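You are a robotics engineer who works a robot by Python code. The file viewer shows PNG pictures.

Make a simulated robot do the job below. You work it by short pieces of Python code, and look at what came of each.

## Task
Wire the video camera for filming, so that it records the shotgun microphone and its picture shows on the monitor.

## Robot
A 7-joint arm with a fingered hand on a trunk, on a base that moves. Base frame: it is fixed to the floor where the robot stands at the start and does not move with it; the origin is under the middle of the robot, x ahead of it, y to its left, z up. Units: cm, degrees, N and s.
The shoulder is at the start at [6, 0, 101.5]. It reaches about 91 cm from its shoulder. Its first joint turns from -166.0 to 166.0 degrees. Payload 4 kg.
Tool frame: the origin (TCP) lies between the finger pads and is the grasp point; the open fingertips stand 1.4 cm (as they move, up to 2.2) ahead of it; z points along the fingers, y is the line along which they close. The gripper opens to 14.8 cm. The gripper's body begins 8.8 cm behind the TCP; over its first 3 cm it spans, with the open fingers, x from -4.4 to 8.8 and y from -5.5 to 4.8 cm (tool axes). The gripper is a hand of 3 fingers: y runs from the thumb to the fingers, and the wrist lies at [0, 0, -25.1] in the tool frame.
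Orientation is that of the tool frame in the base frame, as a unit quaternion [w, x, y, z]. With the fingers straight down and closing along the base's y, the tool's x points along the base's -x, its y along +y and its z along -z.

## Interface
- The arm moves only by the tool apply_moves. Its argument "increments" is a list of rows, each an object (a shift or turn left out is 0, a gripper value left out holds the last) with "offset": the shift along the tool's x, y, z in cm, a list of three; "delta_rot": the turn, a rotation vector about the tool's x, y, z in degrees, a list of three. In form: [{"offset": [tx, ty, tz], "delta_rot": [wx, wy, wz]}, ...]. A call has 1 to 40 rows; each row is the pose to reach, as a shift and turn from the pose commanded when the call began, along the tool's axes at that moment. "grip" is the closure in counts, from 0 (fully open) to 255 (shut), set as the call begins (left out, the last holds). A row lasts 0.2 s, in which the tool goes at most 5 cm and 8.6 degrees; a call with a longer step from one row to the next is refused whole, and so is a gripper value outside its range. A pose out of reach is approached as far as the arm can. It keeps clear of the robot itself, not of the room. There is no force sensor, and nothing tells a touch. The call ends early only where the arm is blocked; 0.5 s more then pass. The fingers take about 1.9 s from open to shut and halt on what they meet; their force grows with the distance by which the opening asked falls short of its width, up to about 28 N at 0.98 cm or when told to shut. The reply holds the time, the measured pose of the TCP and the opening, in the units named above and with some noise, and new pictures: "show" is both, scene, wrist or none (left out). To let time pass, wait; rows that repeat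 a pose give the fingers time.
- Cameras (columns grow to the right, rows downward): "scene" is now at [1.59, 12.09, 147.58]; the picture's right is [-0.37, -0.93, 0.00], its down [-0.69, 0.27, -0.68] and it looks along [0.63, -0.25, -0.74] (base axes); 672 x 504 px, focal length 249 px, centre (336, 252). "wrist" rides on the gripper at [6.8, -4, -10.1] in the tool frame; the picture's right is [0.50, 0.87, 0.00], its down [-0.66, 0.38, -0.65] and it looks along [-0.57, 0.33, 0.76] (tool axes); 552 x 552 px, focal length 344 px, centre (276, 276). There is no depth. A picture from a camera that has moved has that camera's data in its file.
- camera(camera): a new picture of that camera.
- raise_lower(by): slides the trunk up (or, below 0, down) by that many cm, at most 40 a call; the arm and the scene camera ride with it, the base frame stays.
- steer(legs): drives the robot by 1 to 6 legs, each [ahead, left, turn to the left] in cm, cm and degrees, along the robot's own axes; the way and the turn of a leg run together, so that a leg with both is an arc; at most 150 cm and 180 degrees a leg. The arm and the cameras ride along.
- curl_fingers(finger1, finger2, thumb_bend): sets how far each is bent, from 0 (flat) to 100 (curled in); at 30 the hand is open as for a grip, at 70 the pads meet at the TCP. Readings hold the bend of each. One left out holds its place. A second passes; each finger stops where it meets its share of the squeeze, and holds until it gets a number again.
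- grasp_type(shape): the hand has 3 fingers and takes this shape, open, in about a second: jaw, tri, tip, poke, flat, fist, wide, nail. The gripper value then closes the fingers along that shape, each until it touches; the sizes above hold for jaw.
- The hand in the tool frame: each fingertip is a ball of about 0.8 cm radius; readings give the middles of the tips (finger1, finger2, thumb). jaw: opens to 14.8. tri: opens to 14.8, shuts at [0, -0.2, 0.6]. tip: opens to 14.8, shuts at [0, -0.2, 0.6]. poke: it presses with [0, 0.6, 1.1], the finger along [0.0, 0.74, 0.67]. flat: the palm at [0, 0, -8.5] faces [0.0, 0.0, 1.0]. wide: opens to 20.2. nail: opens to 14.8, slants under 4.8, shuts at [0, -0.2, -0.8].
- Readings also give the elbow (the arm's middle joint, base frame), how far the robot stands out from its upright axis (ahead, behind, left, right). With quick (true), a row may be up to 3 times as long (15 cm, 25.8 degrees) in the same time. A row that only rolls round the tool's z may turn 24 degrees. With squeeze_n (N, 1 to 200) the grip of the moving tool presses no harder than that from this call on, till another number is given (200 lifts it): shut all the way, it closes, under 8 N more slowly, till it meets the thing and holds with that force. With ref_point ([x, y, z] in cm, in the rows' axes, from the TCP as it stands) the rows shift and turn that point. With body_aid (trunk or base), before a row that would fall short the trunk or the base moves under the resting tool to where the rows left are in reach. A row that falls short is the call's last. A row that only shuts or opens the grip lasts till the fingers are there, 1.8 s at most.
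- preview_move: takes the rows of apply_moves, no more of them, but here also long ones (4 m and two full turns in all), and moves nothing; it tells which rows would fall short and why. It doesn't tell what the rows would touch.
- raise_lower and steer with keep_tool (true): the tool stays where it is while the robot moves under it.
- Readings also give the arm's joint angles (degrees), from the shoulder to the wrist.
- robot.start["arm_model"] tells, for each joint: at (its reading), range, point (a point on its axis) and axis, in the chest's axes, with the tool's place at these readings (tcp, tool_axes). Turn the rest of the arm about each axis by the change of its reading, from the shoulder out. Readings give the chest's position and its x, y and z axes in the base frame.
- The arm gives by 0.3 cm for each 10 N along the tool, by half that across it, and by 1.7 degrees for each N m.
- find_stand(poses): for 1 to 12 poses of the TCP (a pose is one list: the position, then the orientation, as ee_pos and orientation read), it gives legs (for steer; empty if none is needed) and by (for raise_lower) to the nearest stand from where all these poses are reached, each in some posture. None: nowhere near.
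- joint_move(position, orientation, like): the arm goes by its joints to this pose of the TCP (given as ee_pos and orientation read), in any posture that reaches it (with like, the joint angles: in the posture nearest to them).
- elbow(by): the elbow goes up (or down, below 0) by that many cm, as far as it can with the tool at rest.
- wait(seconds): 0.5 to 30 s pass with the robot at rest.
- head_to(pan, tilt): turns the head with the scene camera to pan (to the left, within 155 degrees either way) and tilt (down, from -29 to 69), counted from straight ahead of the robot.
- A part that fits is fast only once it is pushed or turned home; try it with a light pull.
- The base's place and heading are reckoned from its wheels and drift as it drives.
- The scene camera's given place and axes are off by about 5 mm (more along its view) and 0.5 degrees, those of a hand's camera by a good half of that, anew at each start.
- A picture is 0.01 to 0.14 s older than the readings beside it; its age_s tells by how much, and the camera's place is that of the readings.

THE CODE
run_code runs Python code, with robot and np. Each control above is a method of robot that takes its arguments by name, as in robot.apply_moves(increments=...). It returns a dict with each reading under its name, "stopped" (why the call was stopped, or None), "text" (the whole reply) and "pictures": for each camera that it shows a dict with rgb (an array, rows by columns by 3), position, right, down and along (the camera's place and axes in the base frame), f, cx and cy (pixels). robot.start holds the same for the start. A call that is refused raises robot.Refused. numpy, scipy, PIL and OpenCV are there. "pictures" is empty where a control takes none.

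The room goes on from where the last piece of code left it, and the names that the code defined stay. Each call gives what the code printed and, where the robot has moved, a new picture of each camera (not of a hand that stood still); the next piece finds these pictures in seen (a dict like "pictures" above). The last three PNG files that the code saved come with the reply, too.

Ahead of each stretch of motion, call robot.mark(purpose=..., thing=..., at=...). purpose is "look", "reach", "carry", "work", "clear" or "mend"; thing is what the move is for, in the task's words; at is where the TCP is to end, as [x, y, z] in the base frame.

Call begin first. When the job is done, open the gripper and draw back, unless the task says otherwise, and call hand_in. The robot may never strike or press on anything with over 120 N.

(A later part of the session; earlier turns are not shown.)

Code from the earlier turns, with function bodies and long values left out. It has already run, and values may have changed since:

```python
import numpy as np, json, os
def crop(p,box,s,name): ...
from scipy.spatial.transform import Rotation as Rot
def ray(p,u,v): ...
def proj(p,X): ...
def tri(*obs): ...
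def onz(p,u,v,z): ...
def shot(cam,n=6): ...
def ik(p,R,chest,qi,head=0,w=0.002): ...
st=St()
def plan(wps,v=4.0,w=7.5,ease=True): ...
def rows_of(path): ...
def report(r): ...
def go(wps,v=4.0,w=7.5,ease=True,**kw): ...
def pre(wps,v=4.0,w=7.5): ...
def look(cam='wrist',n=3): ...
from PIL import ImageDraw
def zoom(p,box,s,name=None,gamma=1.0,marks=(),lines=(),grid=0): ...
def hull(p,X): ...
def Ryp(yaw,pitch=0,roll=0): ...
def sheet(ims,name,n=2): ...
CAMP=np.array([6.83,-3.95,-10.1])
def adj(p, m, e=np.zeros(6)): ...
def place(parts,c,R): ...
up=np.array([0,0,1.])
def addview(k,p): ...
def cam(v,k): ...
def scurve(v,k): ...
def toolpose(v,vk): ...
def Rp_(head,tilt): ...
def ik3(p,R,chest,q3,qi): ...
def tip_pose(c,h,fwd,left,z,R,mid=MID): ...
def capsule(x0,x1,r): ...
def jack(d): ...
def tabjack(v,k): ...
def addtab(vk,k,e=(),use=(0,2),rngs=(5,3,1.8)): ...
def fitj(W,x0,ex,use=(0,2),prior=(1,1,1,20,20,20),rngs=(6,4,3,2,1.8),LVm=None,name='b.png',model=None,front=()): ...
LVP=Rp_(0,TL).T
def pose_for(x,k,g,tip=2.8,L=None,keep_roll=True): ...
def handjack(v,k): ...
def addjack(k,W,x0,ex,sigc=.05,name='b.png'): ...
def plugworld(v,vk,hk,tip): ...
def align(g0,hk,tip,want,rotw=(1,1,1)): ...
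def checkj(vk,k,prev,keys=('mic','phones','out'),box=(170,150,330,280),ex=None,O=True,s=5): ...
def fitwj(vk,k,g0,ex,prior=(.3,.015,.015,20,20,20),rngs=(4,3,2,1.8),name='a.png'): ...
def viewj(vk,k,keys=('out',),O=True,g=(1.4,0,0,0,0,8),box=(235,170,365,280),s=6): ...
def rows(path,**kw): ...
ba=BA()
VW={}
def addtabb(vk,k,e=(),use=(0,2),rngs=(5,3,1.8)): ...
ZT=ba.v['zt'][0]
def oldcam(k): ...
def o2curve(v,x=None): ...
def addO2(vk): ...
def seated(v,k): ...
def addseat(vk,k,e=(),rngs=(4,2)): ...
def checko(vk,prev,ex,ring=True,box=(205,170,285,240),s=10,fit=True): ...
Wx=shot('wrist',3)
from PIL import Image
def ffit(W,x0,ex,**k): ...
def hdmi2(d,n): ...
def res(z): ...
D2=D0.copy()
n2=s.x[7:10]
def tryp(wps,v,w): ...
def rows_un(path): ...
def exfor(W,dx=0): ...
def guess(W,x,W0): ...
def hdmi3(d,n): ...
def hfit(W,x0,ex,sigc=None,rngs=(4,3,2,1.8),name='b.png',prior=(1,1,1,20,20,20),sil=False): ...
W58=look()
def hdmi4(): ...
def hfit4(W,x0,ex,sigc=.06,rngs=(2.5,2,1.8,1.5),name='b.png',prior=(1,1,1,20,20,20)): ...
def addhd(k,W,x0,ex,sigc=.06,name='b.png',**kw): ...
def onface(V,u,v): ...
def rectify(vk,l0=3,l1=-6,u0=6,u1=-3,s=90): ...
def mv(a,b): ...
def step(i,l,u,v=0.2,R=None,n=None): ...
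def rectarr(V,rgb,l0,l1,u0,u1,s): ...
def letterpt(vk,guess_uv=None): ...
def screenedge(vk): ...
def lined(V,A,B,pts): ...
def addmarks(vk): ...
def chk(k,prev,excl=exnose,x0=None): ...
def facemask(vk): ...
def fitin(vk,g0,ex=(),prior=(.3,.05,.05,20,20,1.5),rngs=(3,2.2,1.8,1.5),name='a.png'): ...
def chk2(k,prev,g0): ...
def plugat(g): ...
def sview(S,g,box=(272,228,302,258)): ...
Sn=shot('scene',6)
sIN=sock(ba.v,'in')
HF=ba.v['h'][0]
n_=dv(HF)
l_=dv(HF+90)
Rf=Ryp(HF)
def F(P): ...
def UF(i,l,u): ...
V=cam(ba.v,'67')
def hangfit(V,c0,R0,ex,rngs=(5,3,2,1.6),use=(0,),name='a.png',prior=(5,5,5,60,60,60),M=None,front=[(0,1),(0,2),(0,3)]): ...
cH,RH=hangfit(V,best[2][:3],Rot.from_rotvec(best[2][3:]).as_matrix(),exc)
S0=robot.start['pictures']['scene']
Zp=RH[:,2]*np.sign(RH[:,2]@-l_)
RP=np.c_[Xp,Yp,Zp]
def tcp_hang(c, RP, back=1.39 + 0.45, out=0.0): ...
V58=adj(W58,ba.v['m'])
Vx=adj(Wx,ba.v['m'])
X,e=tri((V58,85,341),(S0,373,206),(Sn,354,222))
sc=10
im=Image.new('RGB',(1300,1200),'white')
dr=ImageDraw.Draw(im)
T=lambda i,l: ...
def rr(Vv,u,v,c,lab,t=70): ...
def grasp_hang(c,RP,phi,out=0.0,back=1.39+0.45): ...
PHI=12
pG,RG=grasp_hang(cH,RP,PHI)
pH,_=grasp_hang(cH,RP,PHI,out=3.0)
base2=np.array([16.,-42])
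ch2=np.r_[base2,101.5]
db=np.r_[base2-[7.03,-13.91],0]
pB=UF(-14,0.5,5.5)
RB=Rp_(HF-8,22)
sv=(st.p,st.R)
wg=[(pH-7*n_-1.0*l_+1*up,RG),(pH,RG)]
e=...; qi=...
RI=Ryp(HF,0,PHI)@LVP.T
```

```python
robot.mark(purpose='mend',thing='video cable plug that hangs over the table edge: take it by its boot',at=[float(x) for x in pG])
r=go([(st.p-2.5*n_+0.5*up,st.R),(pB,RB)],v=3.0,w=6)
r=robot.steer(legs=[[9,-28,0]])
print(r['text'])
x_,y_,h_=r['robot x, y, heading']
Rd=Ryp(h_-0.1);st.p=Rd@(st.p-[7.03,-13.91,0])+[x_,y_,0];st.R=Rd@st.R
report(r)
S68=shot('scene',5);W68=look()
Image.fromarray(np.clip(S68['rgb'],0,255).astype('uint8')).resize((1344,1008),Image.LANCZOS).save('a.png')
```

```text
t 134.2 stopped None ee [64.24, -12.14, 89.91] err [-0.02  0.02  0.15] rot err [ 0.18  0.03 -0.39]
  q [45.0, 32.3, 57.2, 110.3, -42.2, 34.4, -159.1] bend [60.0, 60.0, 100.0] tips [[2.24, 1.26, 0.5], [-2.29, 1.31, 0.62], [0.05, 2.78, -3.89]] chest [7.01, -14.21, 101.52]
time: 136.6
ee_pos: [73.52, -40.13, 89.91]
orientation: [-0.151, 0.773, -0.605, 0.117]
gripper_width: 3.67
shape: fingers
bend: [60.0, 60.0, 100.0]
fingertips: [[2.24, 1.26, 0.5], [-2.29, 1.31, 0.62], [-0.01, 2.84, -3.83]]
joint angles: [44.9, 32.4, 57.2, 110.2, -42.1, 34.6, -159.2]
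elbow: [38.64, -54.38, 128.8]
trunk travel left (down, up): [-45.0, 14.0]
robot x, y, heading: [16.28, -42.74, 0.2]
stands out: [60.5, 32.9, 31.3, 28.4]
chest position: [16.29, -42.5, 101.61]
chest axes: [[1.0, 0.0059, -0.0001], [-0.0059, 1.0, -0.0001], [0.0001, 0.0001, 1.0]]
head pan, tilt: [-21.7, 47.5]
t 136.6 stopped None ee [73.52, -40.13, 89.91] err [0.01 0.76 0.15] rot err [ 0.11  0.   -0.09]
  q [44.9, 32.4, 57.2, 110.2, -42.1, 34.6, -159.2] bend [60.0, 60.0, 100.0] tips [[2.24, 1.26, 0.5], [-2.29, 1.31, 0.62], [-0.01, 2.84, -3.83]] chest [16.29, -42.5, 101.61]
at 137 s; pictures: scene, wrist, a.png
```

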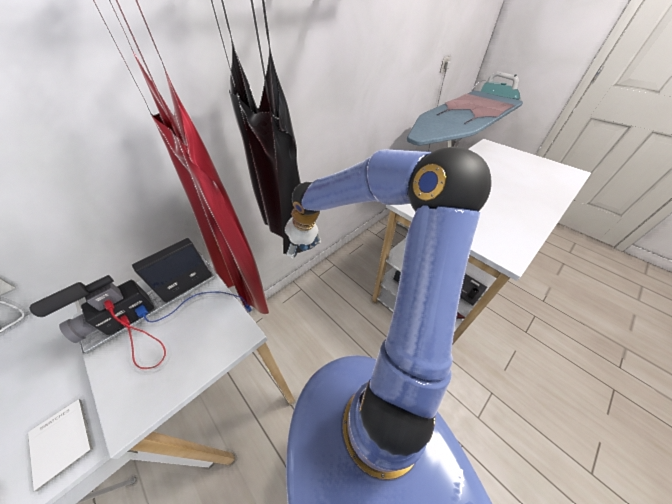

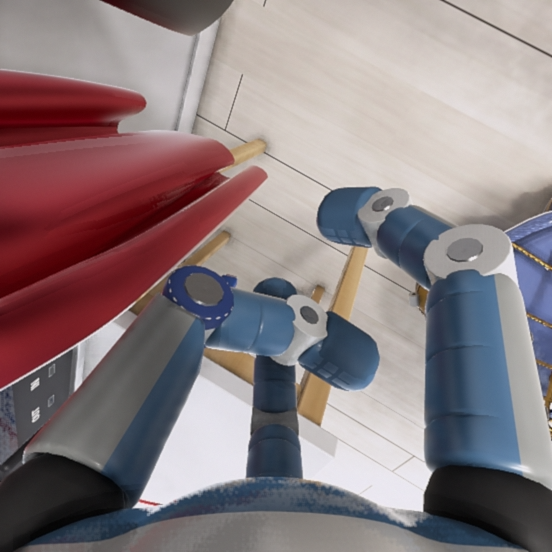

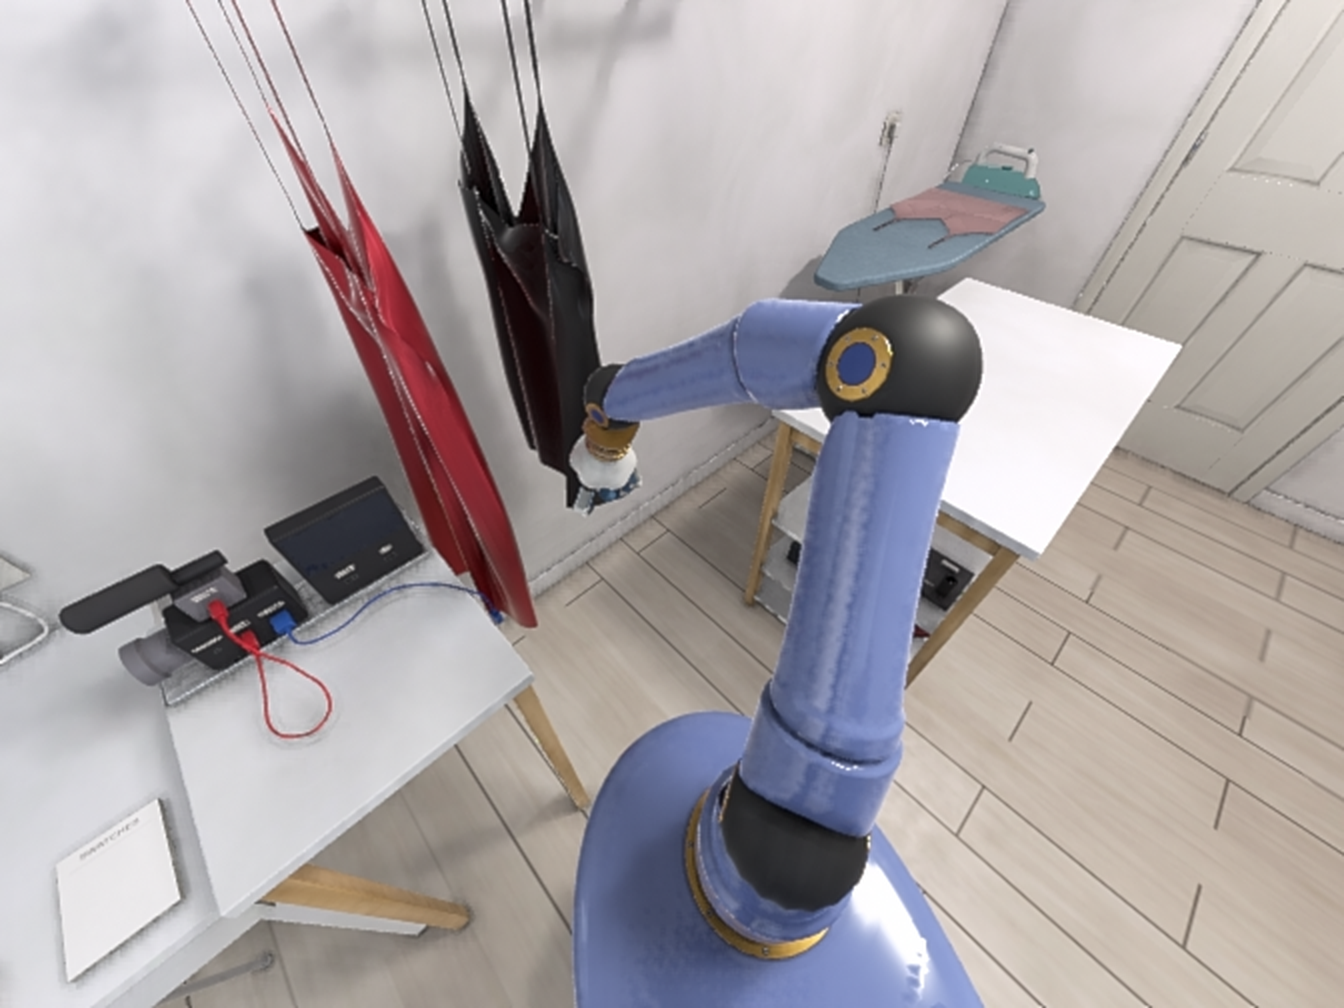

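```python
st.p=np.array(r['ee_pos'])-[-0.02,0.02,0.15];st.R=Ryp(0.33)@RB;report(r)
V68=adj(W68,ba.v['m']);print('cam',F(V68['position']))
print('hem tip',F(tri((V68,266,172),(S68,267,313))[0]),tri((V68,266,172),(S68,267,313))[1])
for u,v in[(255,192),(200,245),(150,290),(100,329),(50,360),(5,387)]:
    o,d=ray(V68,u,v);oF=F(o);dF=Rf.T@d
    print((u,v),[ (oF+dF*(L-oF[1])/dF[1]).round(1) for L in(-13,-15,-17,-19)])
print('black dress')
for u,v in[(232,3),(215,20),(195,33)]:
    o,d=ray(V68,u,v);oF=F(o);dF=Rf.T@d;print((oF+dF*(-14-oF[2])/dF[2]).round(1))
print('plug proj',proj(V68,cH),proj(S68,cH),'IN',proj(V68,sIN),proj(S68,sIN))
crop(S68,(200,260,290,340),12,'a.png');zoom(W68,(0,240,300,460),4,'b.png',gamma=.7,grid=20,lines=[hull(V68,scurve(ba.v,k))[0] for k in('in','mout')]+[hull(V68,X)[0] for X in place(hdmi4(),cH,RH)])
```

```text
t 136.6 stopped None ee [73.52, -40.13, 89.91] err [-0.02  0.02  0.15] rot err [ 0.11  0.   -0.32]
  q [44.9, 32.4, 57.2, 110.2, -42.1, 34.6, -159.2] bend [60.0, 60.0, 100.0] tips [[2.24, 1.26, 0.5], [-2.29, 1.31, 0.62], [-0.01, 2.84, -3.83]] chest [16.29, -42.5, 101.61]
cam [-16.98 -35.76  16.83]
hem tip [ -3.17 -14.84 -37.37] [0.66, 0.66]
(255, 192) [array([ -4.3, -13. , -33.4]), array([ -5.4, -15. , -29. ]), array([ -6.5, -17. , -24.6]), array([ -7.6, -19. , -20.2])]
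(200, 245) [array([ -5.7, -13. , -13.8]), array([ -6.7, -15. , -11.1]), array([ -7.6, -17. ,  -8.4]), array([ -8.6, -19. ,  -5.7])]
(150, 290) [array([ -6.1, -13. ,  -4.2]), array([ -7.1, -15. ,  -2.4]), array([ -8. , -17. ,  -0.5]), array([ -9. , -19. ,   1.3])]
(100, 329) [array([ -6.1, -13. ,   1.7]), array([ -7., -15.,   3.]), array([ -8. , -17. ,   4.4]), array([ -8.9, -19. ,   5.7])]
(50, 360) [array([ -5.5, -13. ,   5.6]), array([ -6.6, -15. ,   6.6]), array([ -7.6, -17. ,   7.6]), array([ -8.6, -19. ,   8.6])]
(5, 387) [array([ -5.1, -13. ,   8.3]), array([ -6.2, -15. ,   9.1]), array([ -7.2, -17. ,   9.8]), array([ -8.3, -19. ,  10.6])]
black dress
[ -1.9 -34.7 -14. ]
[ -0.8 -33.1 -14. ]
[  0.6 -31.6 -14. ]
plug proj [227.77 279.7 ] [251.85 307.1 ] IN [ 50.93 370.35] [198.91 277.59]
at 137 s; pictures: a.png, b.png
```

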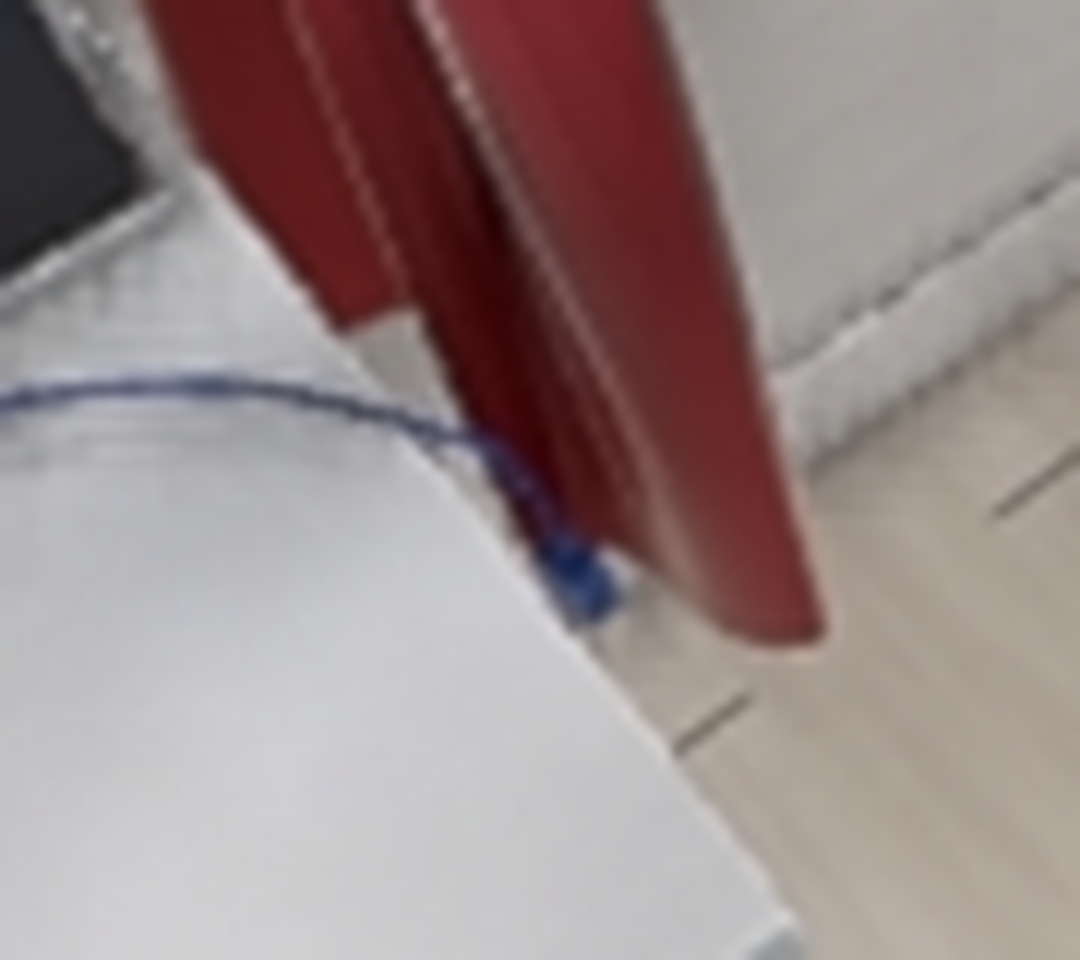

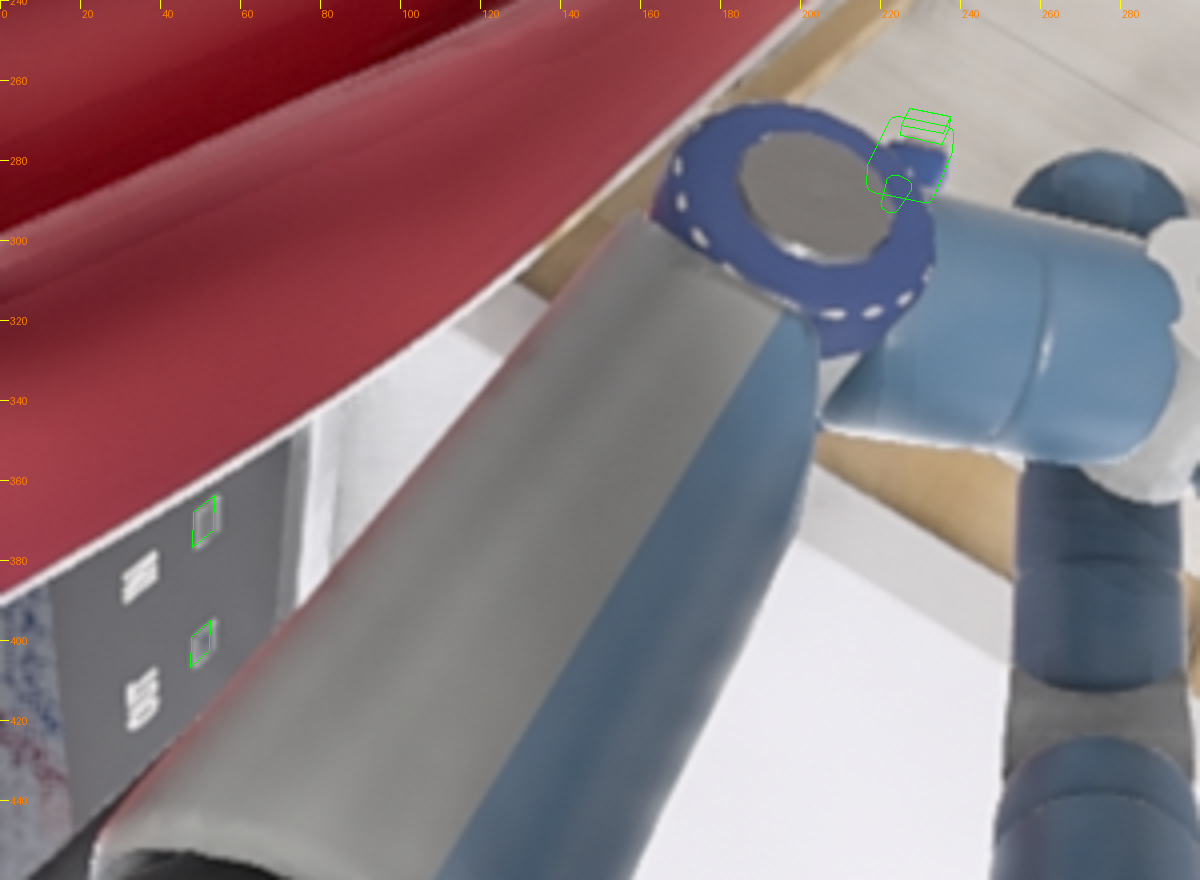

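```python
V67=cam(ba.v,'67')
# scene-camera offset from the IN label
print('IN label',proj(S68,sIN+1.9*up),'OUT label',proj(S68,sIN+6*l_+1.9*up),'corner',proj(S68,UF(-28.7,-6.1,-4.1)))
zoom(S68,(160,255,280,350),10,'a.png',grid=10,marks=[proj(S68,sIN+1.9*up),proj(S68,sIN+6*l_+1.9*up),proj(S68,UF(-28.7,-6.1,-4.1)),proj(S68,cH)])
o,d=ray(V67,*proj(V67,cH))
for t in(-2.5,-2,-1.5,-1,-.5,0):
    c=cH+t*d;print(t,F(c),proj(V68,c+1.39*RH[:,0]+0.5*Zp),proj(S68,c))
```

```text
IN label [196.42 273.9 ] OUT label [176.55 284.88] corner [268.32 334.21]
-2.5 [ -8.95  -8.51 -13.9 ] [217.61 277.53] [248.9  302.71]
-2 [ -9.08  -8.53 -14.38] [220.36 276.01] [249.5 303.6]
-1.5 [ -9.2   -8.56 -14.87] [223.07 274.52] [250.09 304.48]
-1 [ -9.32  -8.59 -15.35] [225.72 273.05] [250.68 305.36]
-0.5 [ -9.45  -8.62 -15.83] [228.33 271.6 ] [251.27 306.23]
0 [ -9.57  -8.64 -16.32] [230.9  270.18] [251.85 307.1 ]
at 137 s; pictures: a.png
```

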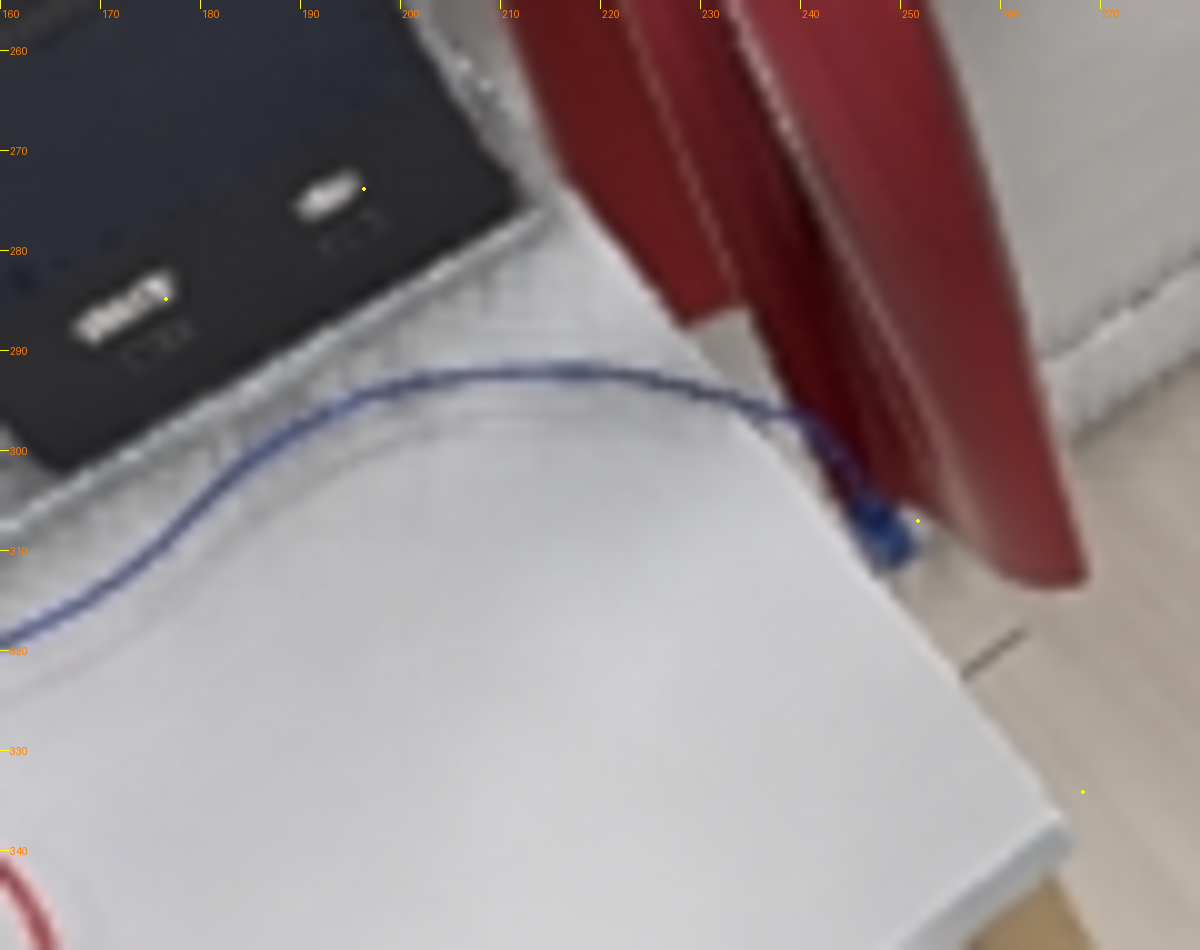

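```python
S68c=dict(S68,cx=S68['cx']-3.7,cy=S68['cy']+0.6)
cur68=np.array([(160,319),(168,315.5),(176,309.5),(183,302),(190,297),(198,293.6),(208,292.3),(218,292.2),(226,293.3),(233,295.2),(239,296.6),(242.5,299),(245.5,303.5)])
tt=np.linspace(0,len(cur68)-1,600);C68=np.c_[np.interp(tt,range(len(cur68)),cur68[:,0]),np.interp(tt,range(len(cur68)),cur68[:,1])]
for q in[(190,439),(220,445),(245,432),(299,290),(315,267),(340,253),(360,246),(436,214),(470,213),(510,217),(550,220),(548,150),(535,135)]:
    o,d=ray(V67,*q);ts=np.linspace(8,32,500);P=o+ts[:,None]*d;uv=proj(S68c,P)
    D=np.linalg.norm(uv[:,None]-C68[None],axis=2).min(1);i=D.argmin();print(q,F(P[i]),'height',round(P[i][2]-ZT,1),'px',round(D[i],1))
```

```text
(190, 439) [-4.25 13.74  1.62] height 5.7 px 12.4
(220, 445) [-5.98 13.38  1.09] height 5.2 px 6.3
(245, 432) [-6.93 12.81 -0.2 ] height 3.9 px 0.1
(299, 290) [-4.13  2.82 -2.03] height 2.1 px 0.1
(315, 267) [-4.09  1.48 -2.54] height 1.6 px 0.0
(340, 253) [-4.65  0.24 -2.89] height 1.2 px 0.1
(360, 246) [-5.17 -0.63 -2.92] height 1.2 px 0.1
(436, 214) [-7.02 -3.54 -4.  ] height 0.1 px 0.1
(470, 213) [-8.08 -4.39 -4.02] height 0.1 px 0.0
(510, 217) [-9.38 -5.19 -3.93] height 0.2 px 0.0
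(550, 220) [-10.64  -5.95  -3.99] height 0.1 px 0.0
(548, 150) [-10.18  -8.    -8.77] height -4.7 px 0.0
(535, 135) [ -9.71  -8.26 -10.4 ] height -6.3 px 0.0
at 137 s; pictures: none, as the robot has not moved
```

```python
ch2=np.array(st.r['chest position'])
cH2=cH+0.4*up
def parts(p,R): return {k:F(p+R@np.array(v)).round(1).tolist() for k,v in dict(kn1=[4.75,2.7,-4.4],kn2=[-4.75,2.7,-4.4],cam=CAMP,wrist=[0,0,-25.1]).items()}
p1,R1=grasp_hang(cH2,RP,65,out=0,back=1.39+0.5);p1o,_=grasp_hang(cH2,RP,65,out=3.5,back=1.39+0.5)
print(F(p1),parts(p1,R1));print(F(p1o),parts(p1o,R1))
w1=[(p1o+(p1o-p1)*1.3+3*up,Rot.from_matrix(R1).as_matrix()),(p1o,R1)]
qi=np.array(st.r['joint angles'])
for p,R in plan(w1,6,20):
    q,e=ik(p,R,ch2,qi);qi=q;print(F(p),parts(p,R),q.round(0),round(e,2))
pre(w1,3,8)
```

```text
[-10.44  -9.1  -14.64] {'kn1': [-16.4, -7.2, -11.5], 'kn2': [-10.5, -14.4, -10.1], 'cam': [-23.0, -10.8, -16.5], 'wrist': [-29.8, -23.3, -7.4]}
[-13.09 -11.34 -15.12] {'kn1': [-19.1, -9.4, -12.0], 'kn2': [-13.2, -16.7, -10.6], 'cam': [-25.7, -13.0, -17.0], 'wrist': [-32.4, -25.6, -7.8]}
[-15.88 -27.91   4.22] {'kn1': [-21.0, -31.9, 6.9], 'kn2': [-18.7, -22.8, 8.1], 'cam': [-17.4, -35.9, 14.1], 'wrist': [-24.5, -28.8, 27.8]} [  45.   36.   57.  109.  -38.   36. -156.] 0.0
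[-15.98 -25.85   1.67] {'kn1': [-21.8, -29.2, 3.6], 'kn2': [-17.5, -21.4, 6.9], 'cam': [-19.0, -35.7, 9.3], 'wrist': [-24.0, -31.1, 24.9]} [  46.   43.   58.  107.  -29.   36. -150.] 0.0
[-16.08 -23.8   -0.88] {'kn1': [-22.4, -26.3, 0.6], 'kn2': [-16.4, -20.7, 5.4], 'cam': [-21.0, -34.4, 4.2], 'wrist': [-24.5, -33.3, 20.8]} [  49.   50.   58.  107.  -21.   34. -144.] 0.0
[-16.17 -21.75  -3.43] {'kn1': [-22.9, -23.2, -2.1], 'kn2': [-15.7, -20.5, 3.4], 'cam': [-23.3, -32.1, -0.8], 'wrist': [-26.0, -34.7, 15.7]} [  52.   58.   59.  108.  -14.   29. -139.] 0.0
[-16.27 -19.69  -5.98] {'kn1': [-23.1, -20.0, -4.5], 'kn2': [-15.3, -20.4, 0.9], 'cam': [-25.4, -28.7, -5.5], 'wrist': [-28.2, -34.9, 10.0]} [  55.   68.   59.  111.   -7.   23. -136.] 0.0
[-16.37 -17.64  -8.53] {'kn1': [-23.1, -16.9, -6.6], 'kn2': [-15.4, -20.4, -2.1], 'cam': [-27.3, -24.3, -9.6], 'wrist': [-31.0, -33.8, 4.0]} [  60.   81.   60.  114.   -2.   15. -133.] 0.0
[-16.47 -15.59 -11.08] {'kn1': [-22.8, -14.0, -8.5], 'kn2': [-16.0, -20.0, -5.7], 'cam': [-28.6, -19.3, -12.9], 'wrist': [-34.0, -31.0, -1.9]} [  66.   96.   60.  117.    1.    6. -132.] 0.0
[-15.11 -13.05 -13.72] {'kn1': [-21.1, -11.1, -10.6], 'kn2': [-15.2, -18.4, -9.2], 'cam': [-27.7, -14.7, -15.6], 'wrist': [-34.5, -27.3, -6.4]} [  67.  109.   60.  116.    1.   -1. -131.] 0.0
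[-13.09 -11.34 -15.12] {'kn1': [-19.1, -9.4, -12.0], 'kn2': [-13.2, -16.7, -10.6], 'cam': [-25.7, -13.0, -17.0], 'wrist': [-32.4, -25.6, -7.8]} [  63.  112.   61.  112.    0.   -2. -132.] 0.0
every row is in reach
fingertips at the last pose, as now bent (base frame): [[67.9, -20.7, 70.0], [71.9, -23.0, 70.7], [67.7, -24.9, 73.1]]
at 137 s; pictures: scene, wrist
```

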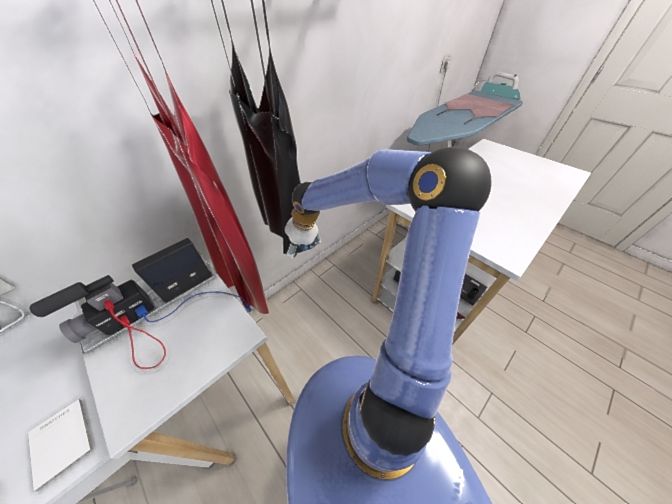

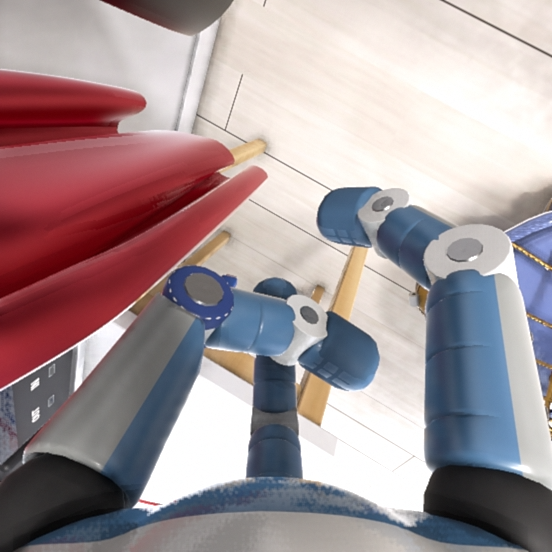

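```python
robot.mark(purpose='mend',thing='hanging video cable plug: pinch its boot to draw it away from the dress',at=[float(x) for x in p1])
r=go(w1,v=3.0,w=8)
shot('wrist',1);W69=look();addview('69',W69);V=cam(ba.v,'69');S69=shot('scene',3)
zoom(W69,(130,80,410,360),4,'a.png',gamma=.8,grid=20,lines=[hull(V,X)[0] for X in place(hdmi4(),cH,RH)])
print(r['elbow'])
```

```text
t 141.2 stopped None ee [69.59, -22.69, 69.24] err [0.07 0.12 0.1 ] rot err [ 0.27 -0.03 -0.28]
  q [63.4, 112.7, 61.0, 112.7, -0.7, -2.5, -130.9] bend [60.0, 60.0, 100.0] tips [[2.24, 1.26, 0.5], [-2.29, 1.31, 0.62], [-0.04, 2.76, -3.96]] chest [16.27, -42.49, 101.61]
[38.8, -68.35, 86.88]
at 141 s; pictures: scene, wrist, a.png
```

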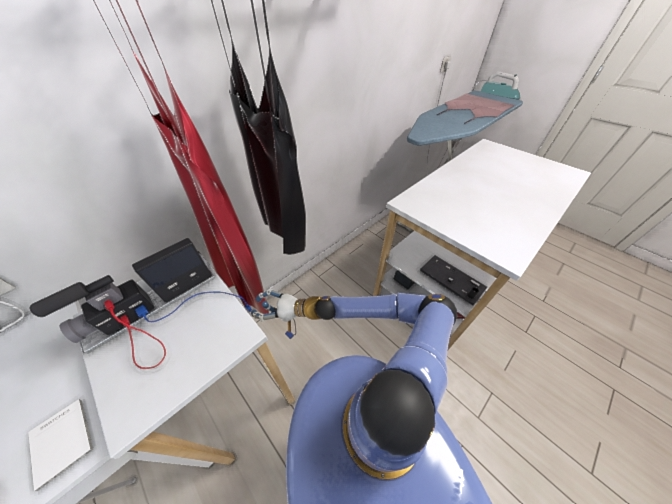

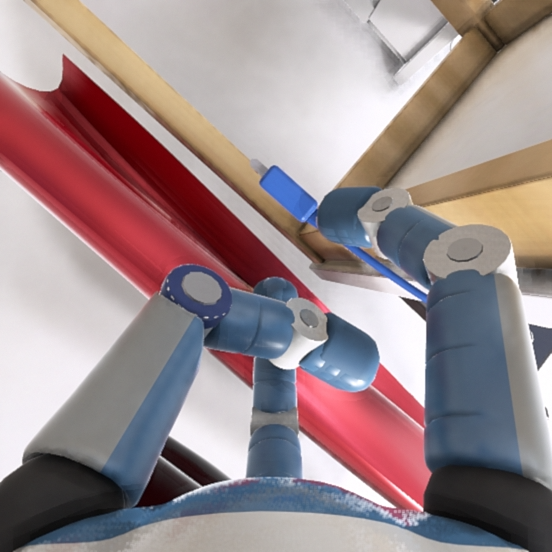

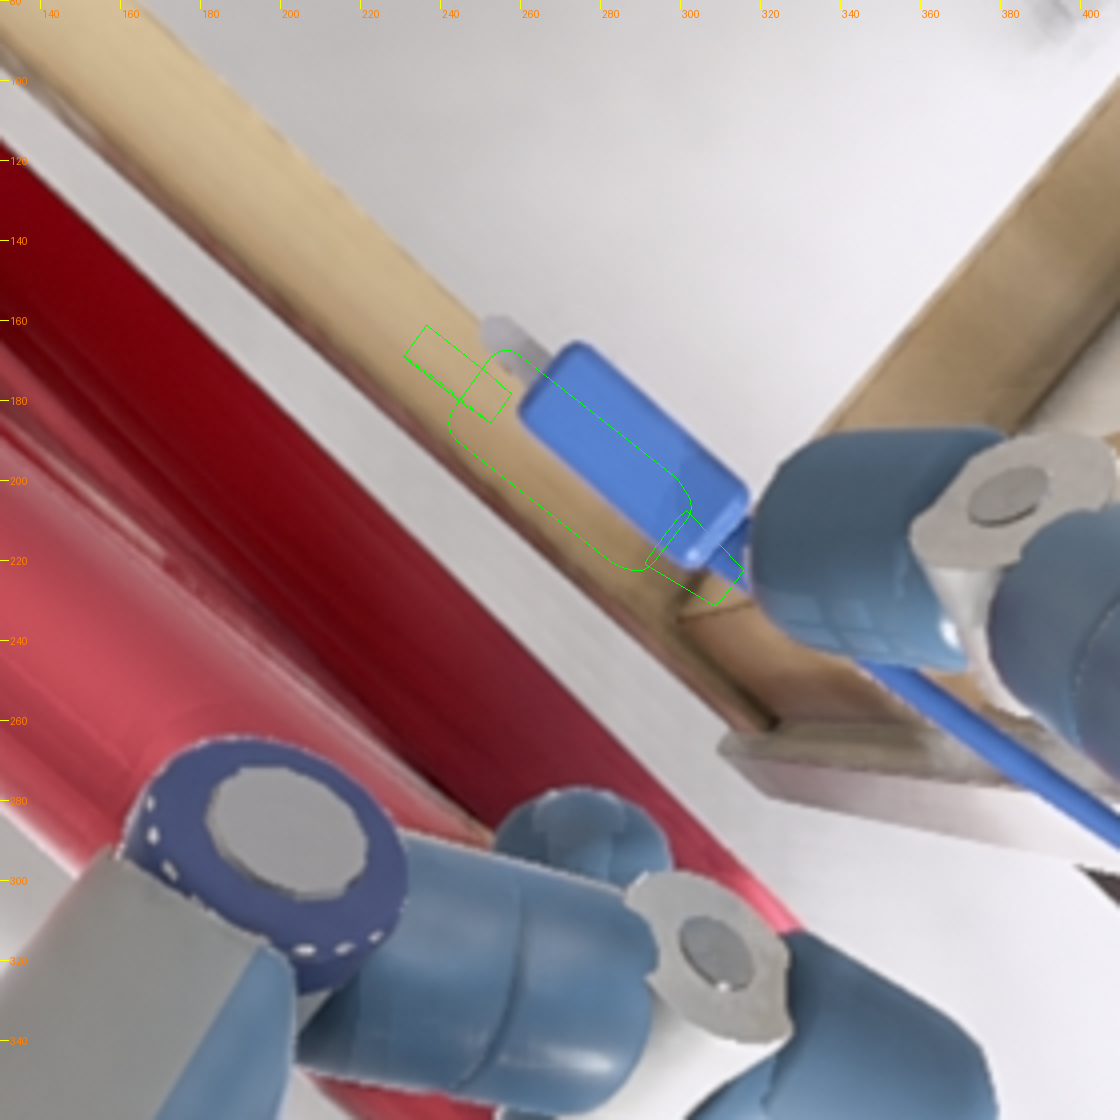

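```python
exf1=[[(322,195),(316,208),(317,226),(326,239),(345,246),(380,250),(420,250),(420,180),(335,180)]]
V=cam(ba.v,'69');o,d=ray(V,288,194);c0=o+d*((cH-o)@d)
M3=hdmi3(D2,n2)
cH3,RH3=hangfit(V,c0,RH,exf1,rngs=(6,4,2.5,1.8),use=(0,1,2),M=M3,front=[(0,1),(0,2)],prior=(1,1,1,10,10,10))
Rt=st.R;pt,Rt=toolpose(ba.v,'69')
print('plug in level-tool frame',LVP.T@Rt.T@(cH3-pt),'boot',LVP.T@Rt.T@(cH3-1.9*RH3[:,0]-pt),'axis',LVP.T@Rt.T@RH3[:,0],'wide',LVP.T@Rt.T@RH3[:,1])
W69b=shot('wrist',1);print(np.abs(W69b['rgb']-W69['rgb'])[150:230,245:325].mean())
```

```text
centre F [ -9.77  -8.14 -15.81] axis [ 0.17  0.03 -0.99] wide [0.96 0.24 0.17] +- [0.05 0.04 0.01 0.43 0.52 0.38] cost 10.5
plug in level-tool frame [ 1.51 -0.39 -4.4 ] boot [-0.39 -0.26 -4.39] axis [ 1.   -0.07 -0.01] wide [ 0.02  0.43 -0.9 ]
12.312986111111112
at 141 s; pictures: a.png
```

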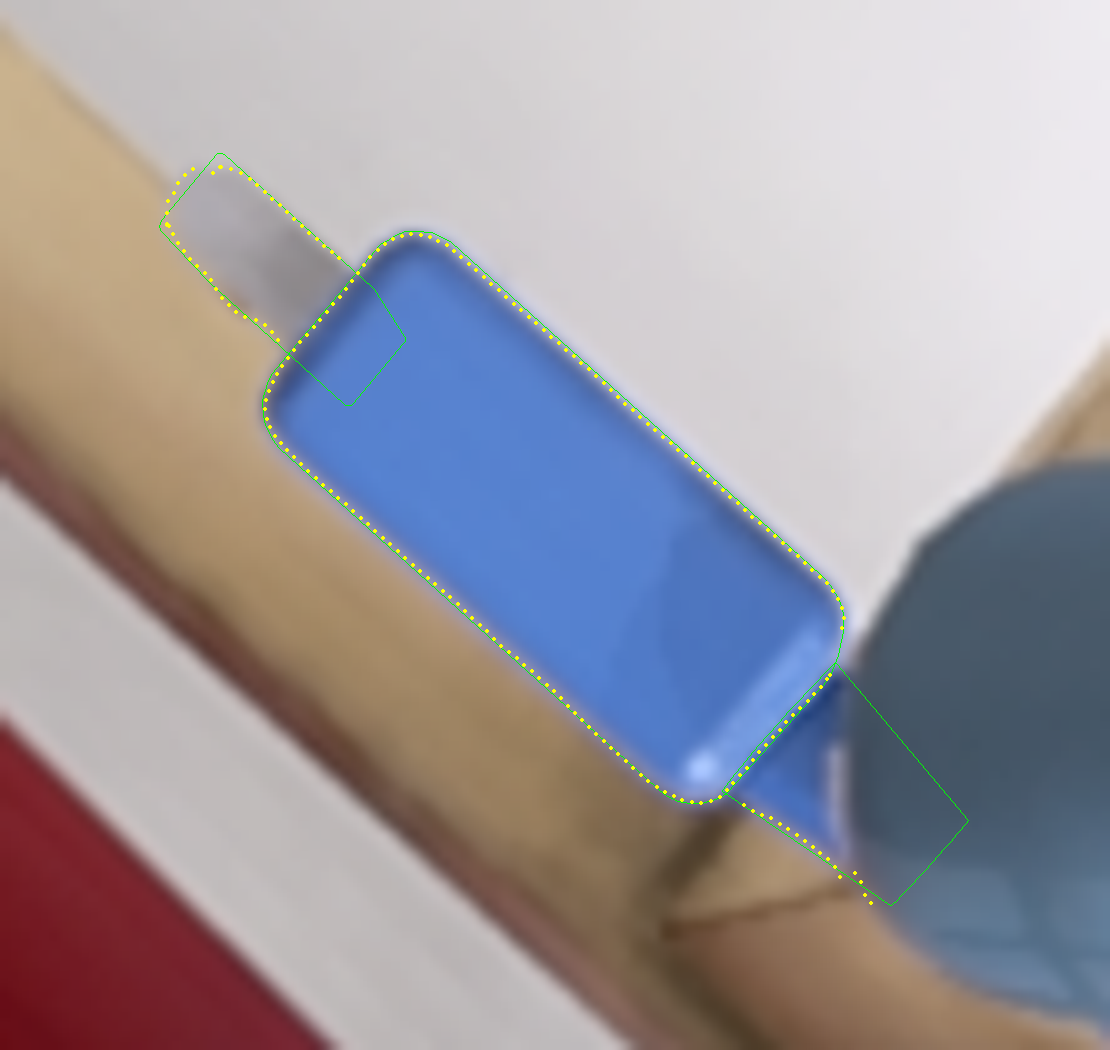

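```python
def lv(d): return st.R@LVP@np.array(d,float)
r=go([(st.p+lv([0,-0.26,-3.6]),st.R)],v=1.0)
shot('wrist',1);W70=look();addview('70',W70);V=cam(ba.v,'70')
exf2=exf1+[[(252,292),(262,279),(283,277),(299,290),(299,310),(252,310)]]
cH4,RH4=hangfit(V,cH3,RH3,exf2,rngs=(7,5,2.5,1.8),use=(0,1,2),M=M3,front=[(0,1),(0,2)],prior=(1,1,1,10,10,10))
def rel(vk,c,R):
    pt,Rt=toolpose(ba.v,vk);A=LVP.T@Rt.T
    print('level-tool: centre',A@(c-pt),'rear face',A@(c-1.39*R[:,0]-pt),'axis',A@R[:,0],'wide',A@R[:,1]);return A@(c-pt),A@R
rel('70',cH4,RH4)
```

```text
t 142.7 stopped None ee [71.12, -19.38, 69.85] err [0.16 0.15 0.26] rot err [ 0.17 -0.11 -0.36]
  q [57.0, 113.8, 64.0, 110.3, -0.5, -5.9, -129.4] bend [60.0, 60.0, 100.0] tips [[2.24, 1.26, 0.5], [-2.29, 1.31, 0.62], [-0.04, 2.76, -3.96]] chest [16.29, -42.48, 101.61]
centre F [ -9.63  -8.19 -15.93] axis [ 0.16  0.   -0.99] wide [0.97 0.2  0.15] +- [0.03 0.02 0.   0.3  0.45 0.36] cost 32.5
level-tool: centre [ 1.5  -0.15 -0.6 ] rear face [ 0.11 -0.07 -0.62] axis [ 1.   -0.05  0.02] wide [ 0.04  0.47 -0.88]
at 143 s; pictures: scene, wrist, a.png
```

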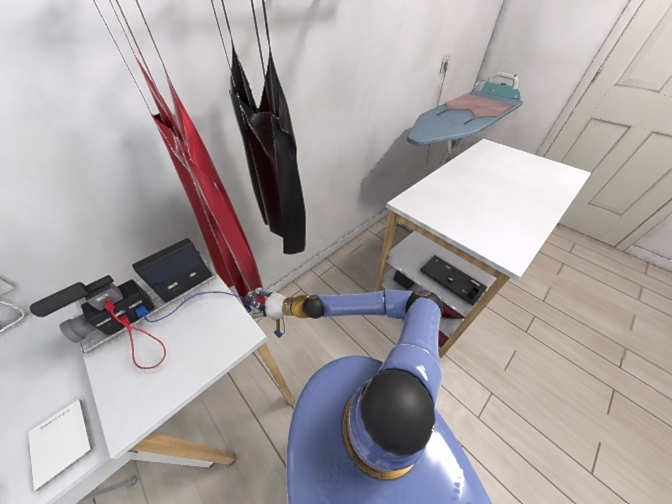

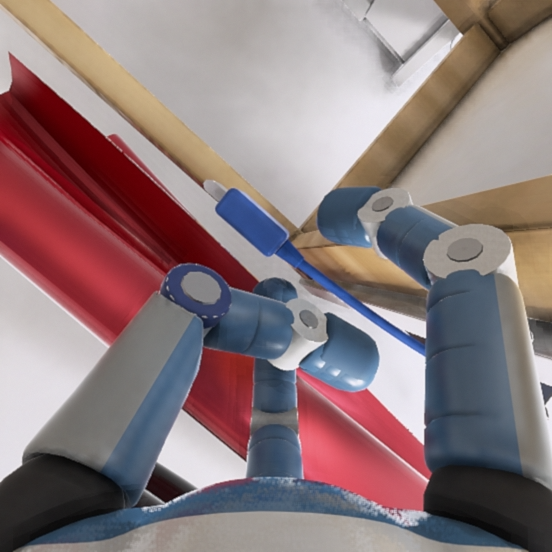

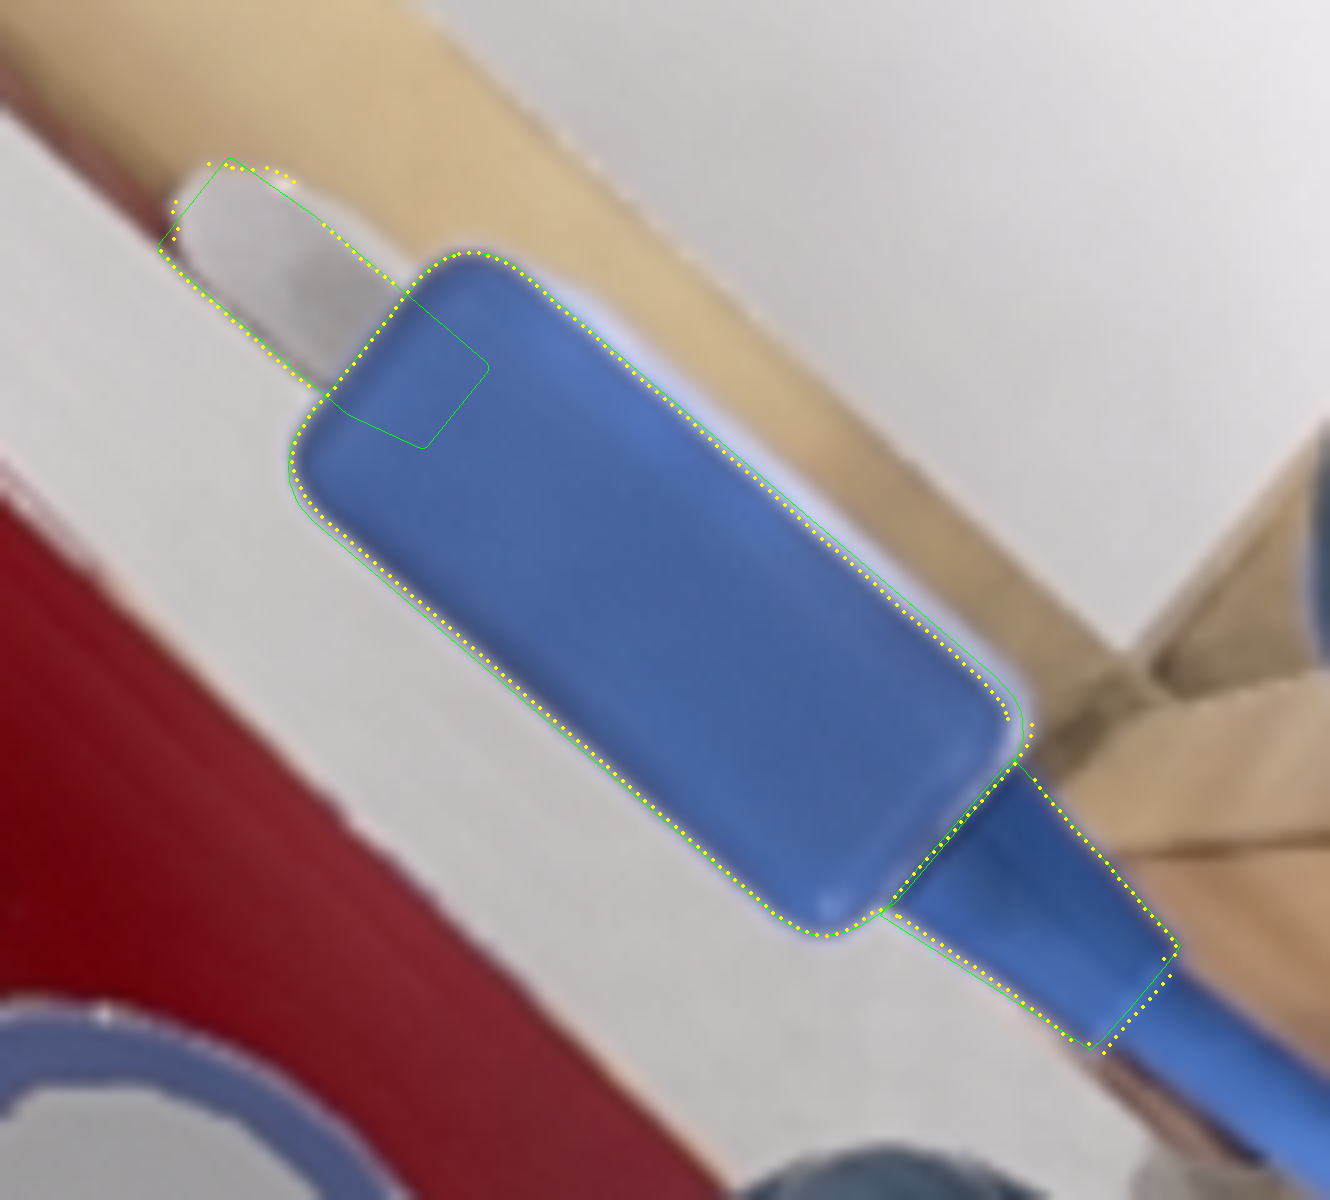

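```python
r=robot.curl_fingers(finger1=72,finger2=72);report(r)
shot('wrist',1);W71=look();addview('71',W71);V=cam(ba.v,'71')
sheet([zoom(VW[j],(180,150,380,330),4,gamma=.8,grid=20) for j in('70','71')],'b.png')
```

```text
t 144.0 stopped None ee [71.11, -19.39, 69.86] err [0.15 0.14 0.27] rot err [ 0.17 -0.11 -0.36]
  q [57.0, 113.8, 64.0, 110.3, -0.5, -5.9, -129.4] bend [70.0, 70.0, 100.0] tips [[0.78, 0.18, 0.49], [-0.83, 0.05, 0.46], [-0.03, 2.87, -3.77]] chest [16.28, -42.48, 101.61]
at 144 s; pictures: scene, wrist, b.png
```

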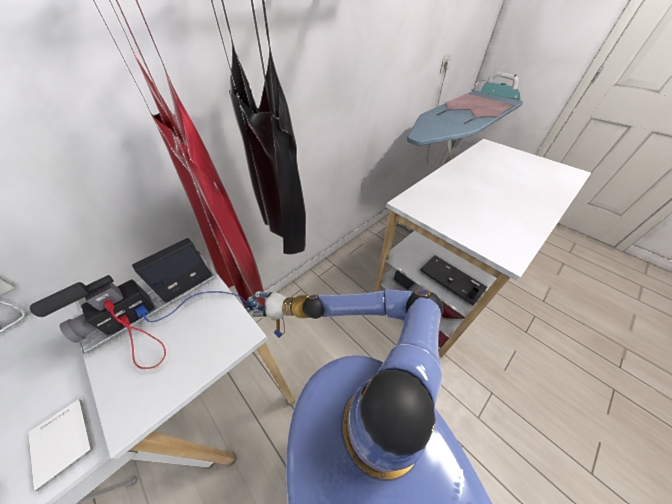

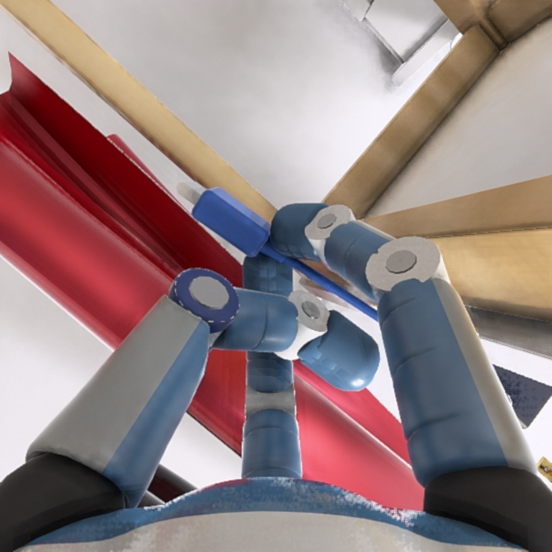

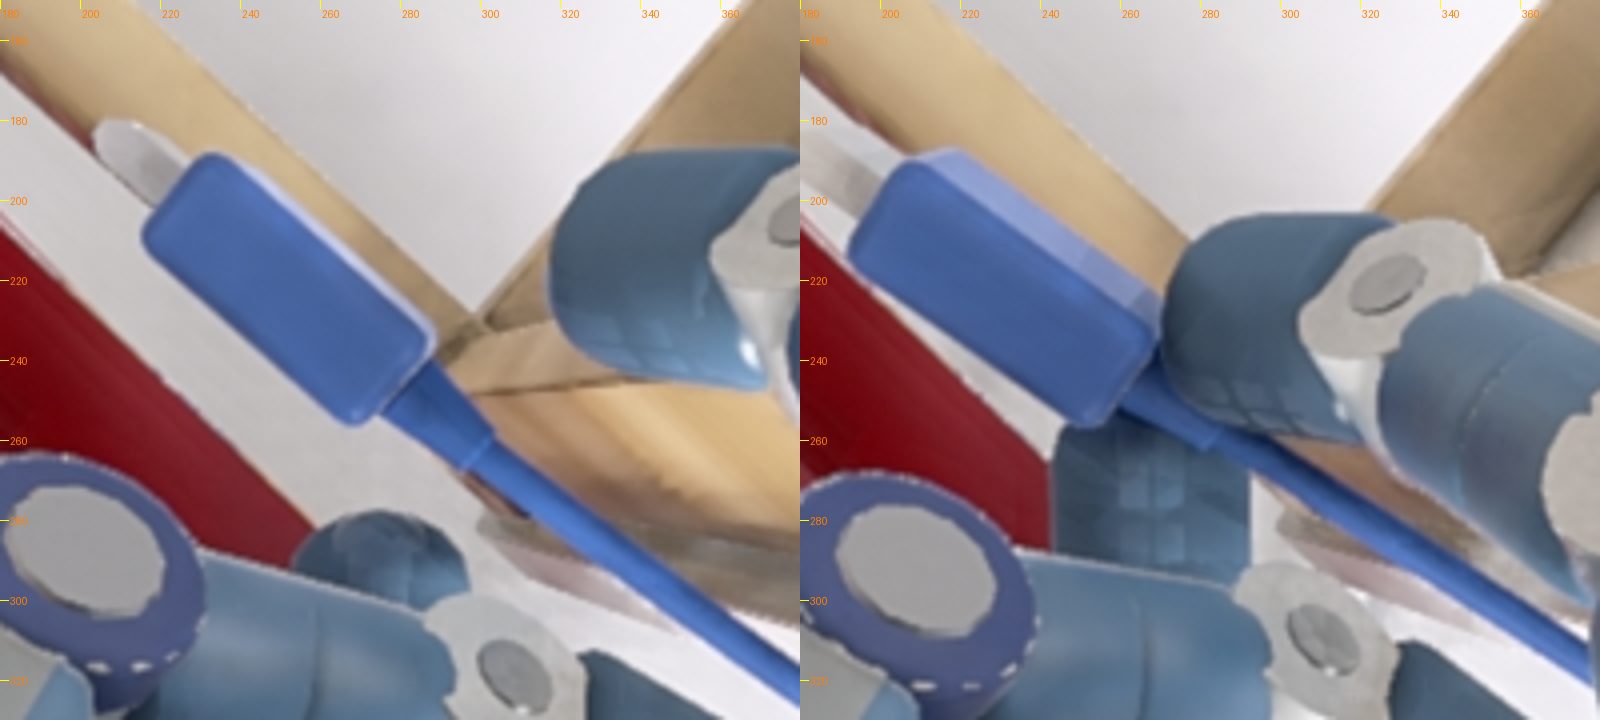

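```python
def Rhang(az,lean=0):
    # az: direction from the plug to the hand, degrees from -l towards the robot; lean: plug axis tilted towards the wall
    out=-np.cos(np.radians(az))*l_-np.sin(np.radians(az))*n_;X=-up*np.cos(np.radians(lean))+n_*np.sin(np.radians(lean));Z=out-X*(out@X);Z/=np.linalg.norm(Z)
    return np.c_[X,np.cross(Z,X),Z]@LVP.T
print(F(st.p),np.degrees(Rot.from_matrix(Rhang(50,10)@st.R.T).magnitude()))
w2=[(UF(-13.5,-10.8,-8.5),Rhang(42,8)),(UF(-19.5,-12,-4.5),Rhang(25,5)),(UF(-24,-11,-6.5),Rhang(8,3)),(UF(-22.3,-9.2,-11.2),Rhang(-3,3))]
for p,R in w2: print(F(p),parts(p,R))
t=robot.preview_move(increments=rows_of(plan(w2,1.8,6)))['text'];print(t)
if t.startswith('every'):
    robot.mark(purpose='mend',thing='hang the video cable plug nearer the table front, clear of the dress',at=[float(x) for x in w2[-1][0]])
    r=go(w2,v=1.8,w=6)
    shot('wrist',1);W72=look();addview('72',W72);S72=shot('scene',4)
    crop(S72,(120,250,330,400),6,'a.png')
```

```text
[-10.53  -8.84 -14.67] 2.4308264726121385
[-13.5 -10.8  -8.5] {'kn1': [-19.5, -9.8, -5.0], 'kn2': [-12.5, -16.1, -4.0], 'cam': [-25.8, -14.3, -9.5], 'wrist': [-30.0, -27.8, -0.1]}
[-19.5 -12.   -4.5] {'kn1': [-25.4, -12.6, -0.7], 'kn2': [-16.8, -16.6, 0.1], 'cam': [-30.3, -18.9, -4.8], 'wrist': [-30.0, -32.6, 5.2]}
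[-24.  -11.   -6.5] {'kn1': [-29.3, -13.2, -2.5], 'kn2': [-19.9, -14.5, -2.0], 'cam': [-32.3, -20.8, -6.2], 'wrist': [-27.7, -33.5, 3.9]}
[-22.3  -9.2 -11.2] {'kn1': [-27.1, -12.3, -7.1], 'kn2': [-17.6, -11.8, -6.6], 'cam': [-28.6, -20.4, -10.8], 'wrist': [-21.7, -31.9, -0.5]}
every row is in reach
fingertips at the last pose, as now bent (base frame): [[59.3, -24.0, 73.2], [60.8, -23.4, 73.2], [61.0, -26.3, 77.4]]
t 147.5 stopped None ee [60.17, -24.15, 73.07] err [-0.01  0.11  0.01] rot err [ 0.23 -0.14 -0.36]
  q [40.8, 82.5, 52.0, 94.8, 0.2, 54.6, -124.1] bend [70.0, 70.0, 100.0] tips [[0.75, 0.39, 0.56], [-0.71, 0.39, 0.49], [0.06, 2.77, -4.01]] chest [16.26, -42.54, 101.21]
at 148 s; pictures: scene, wrist, a.png
```

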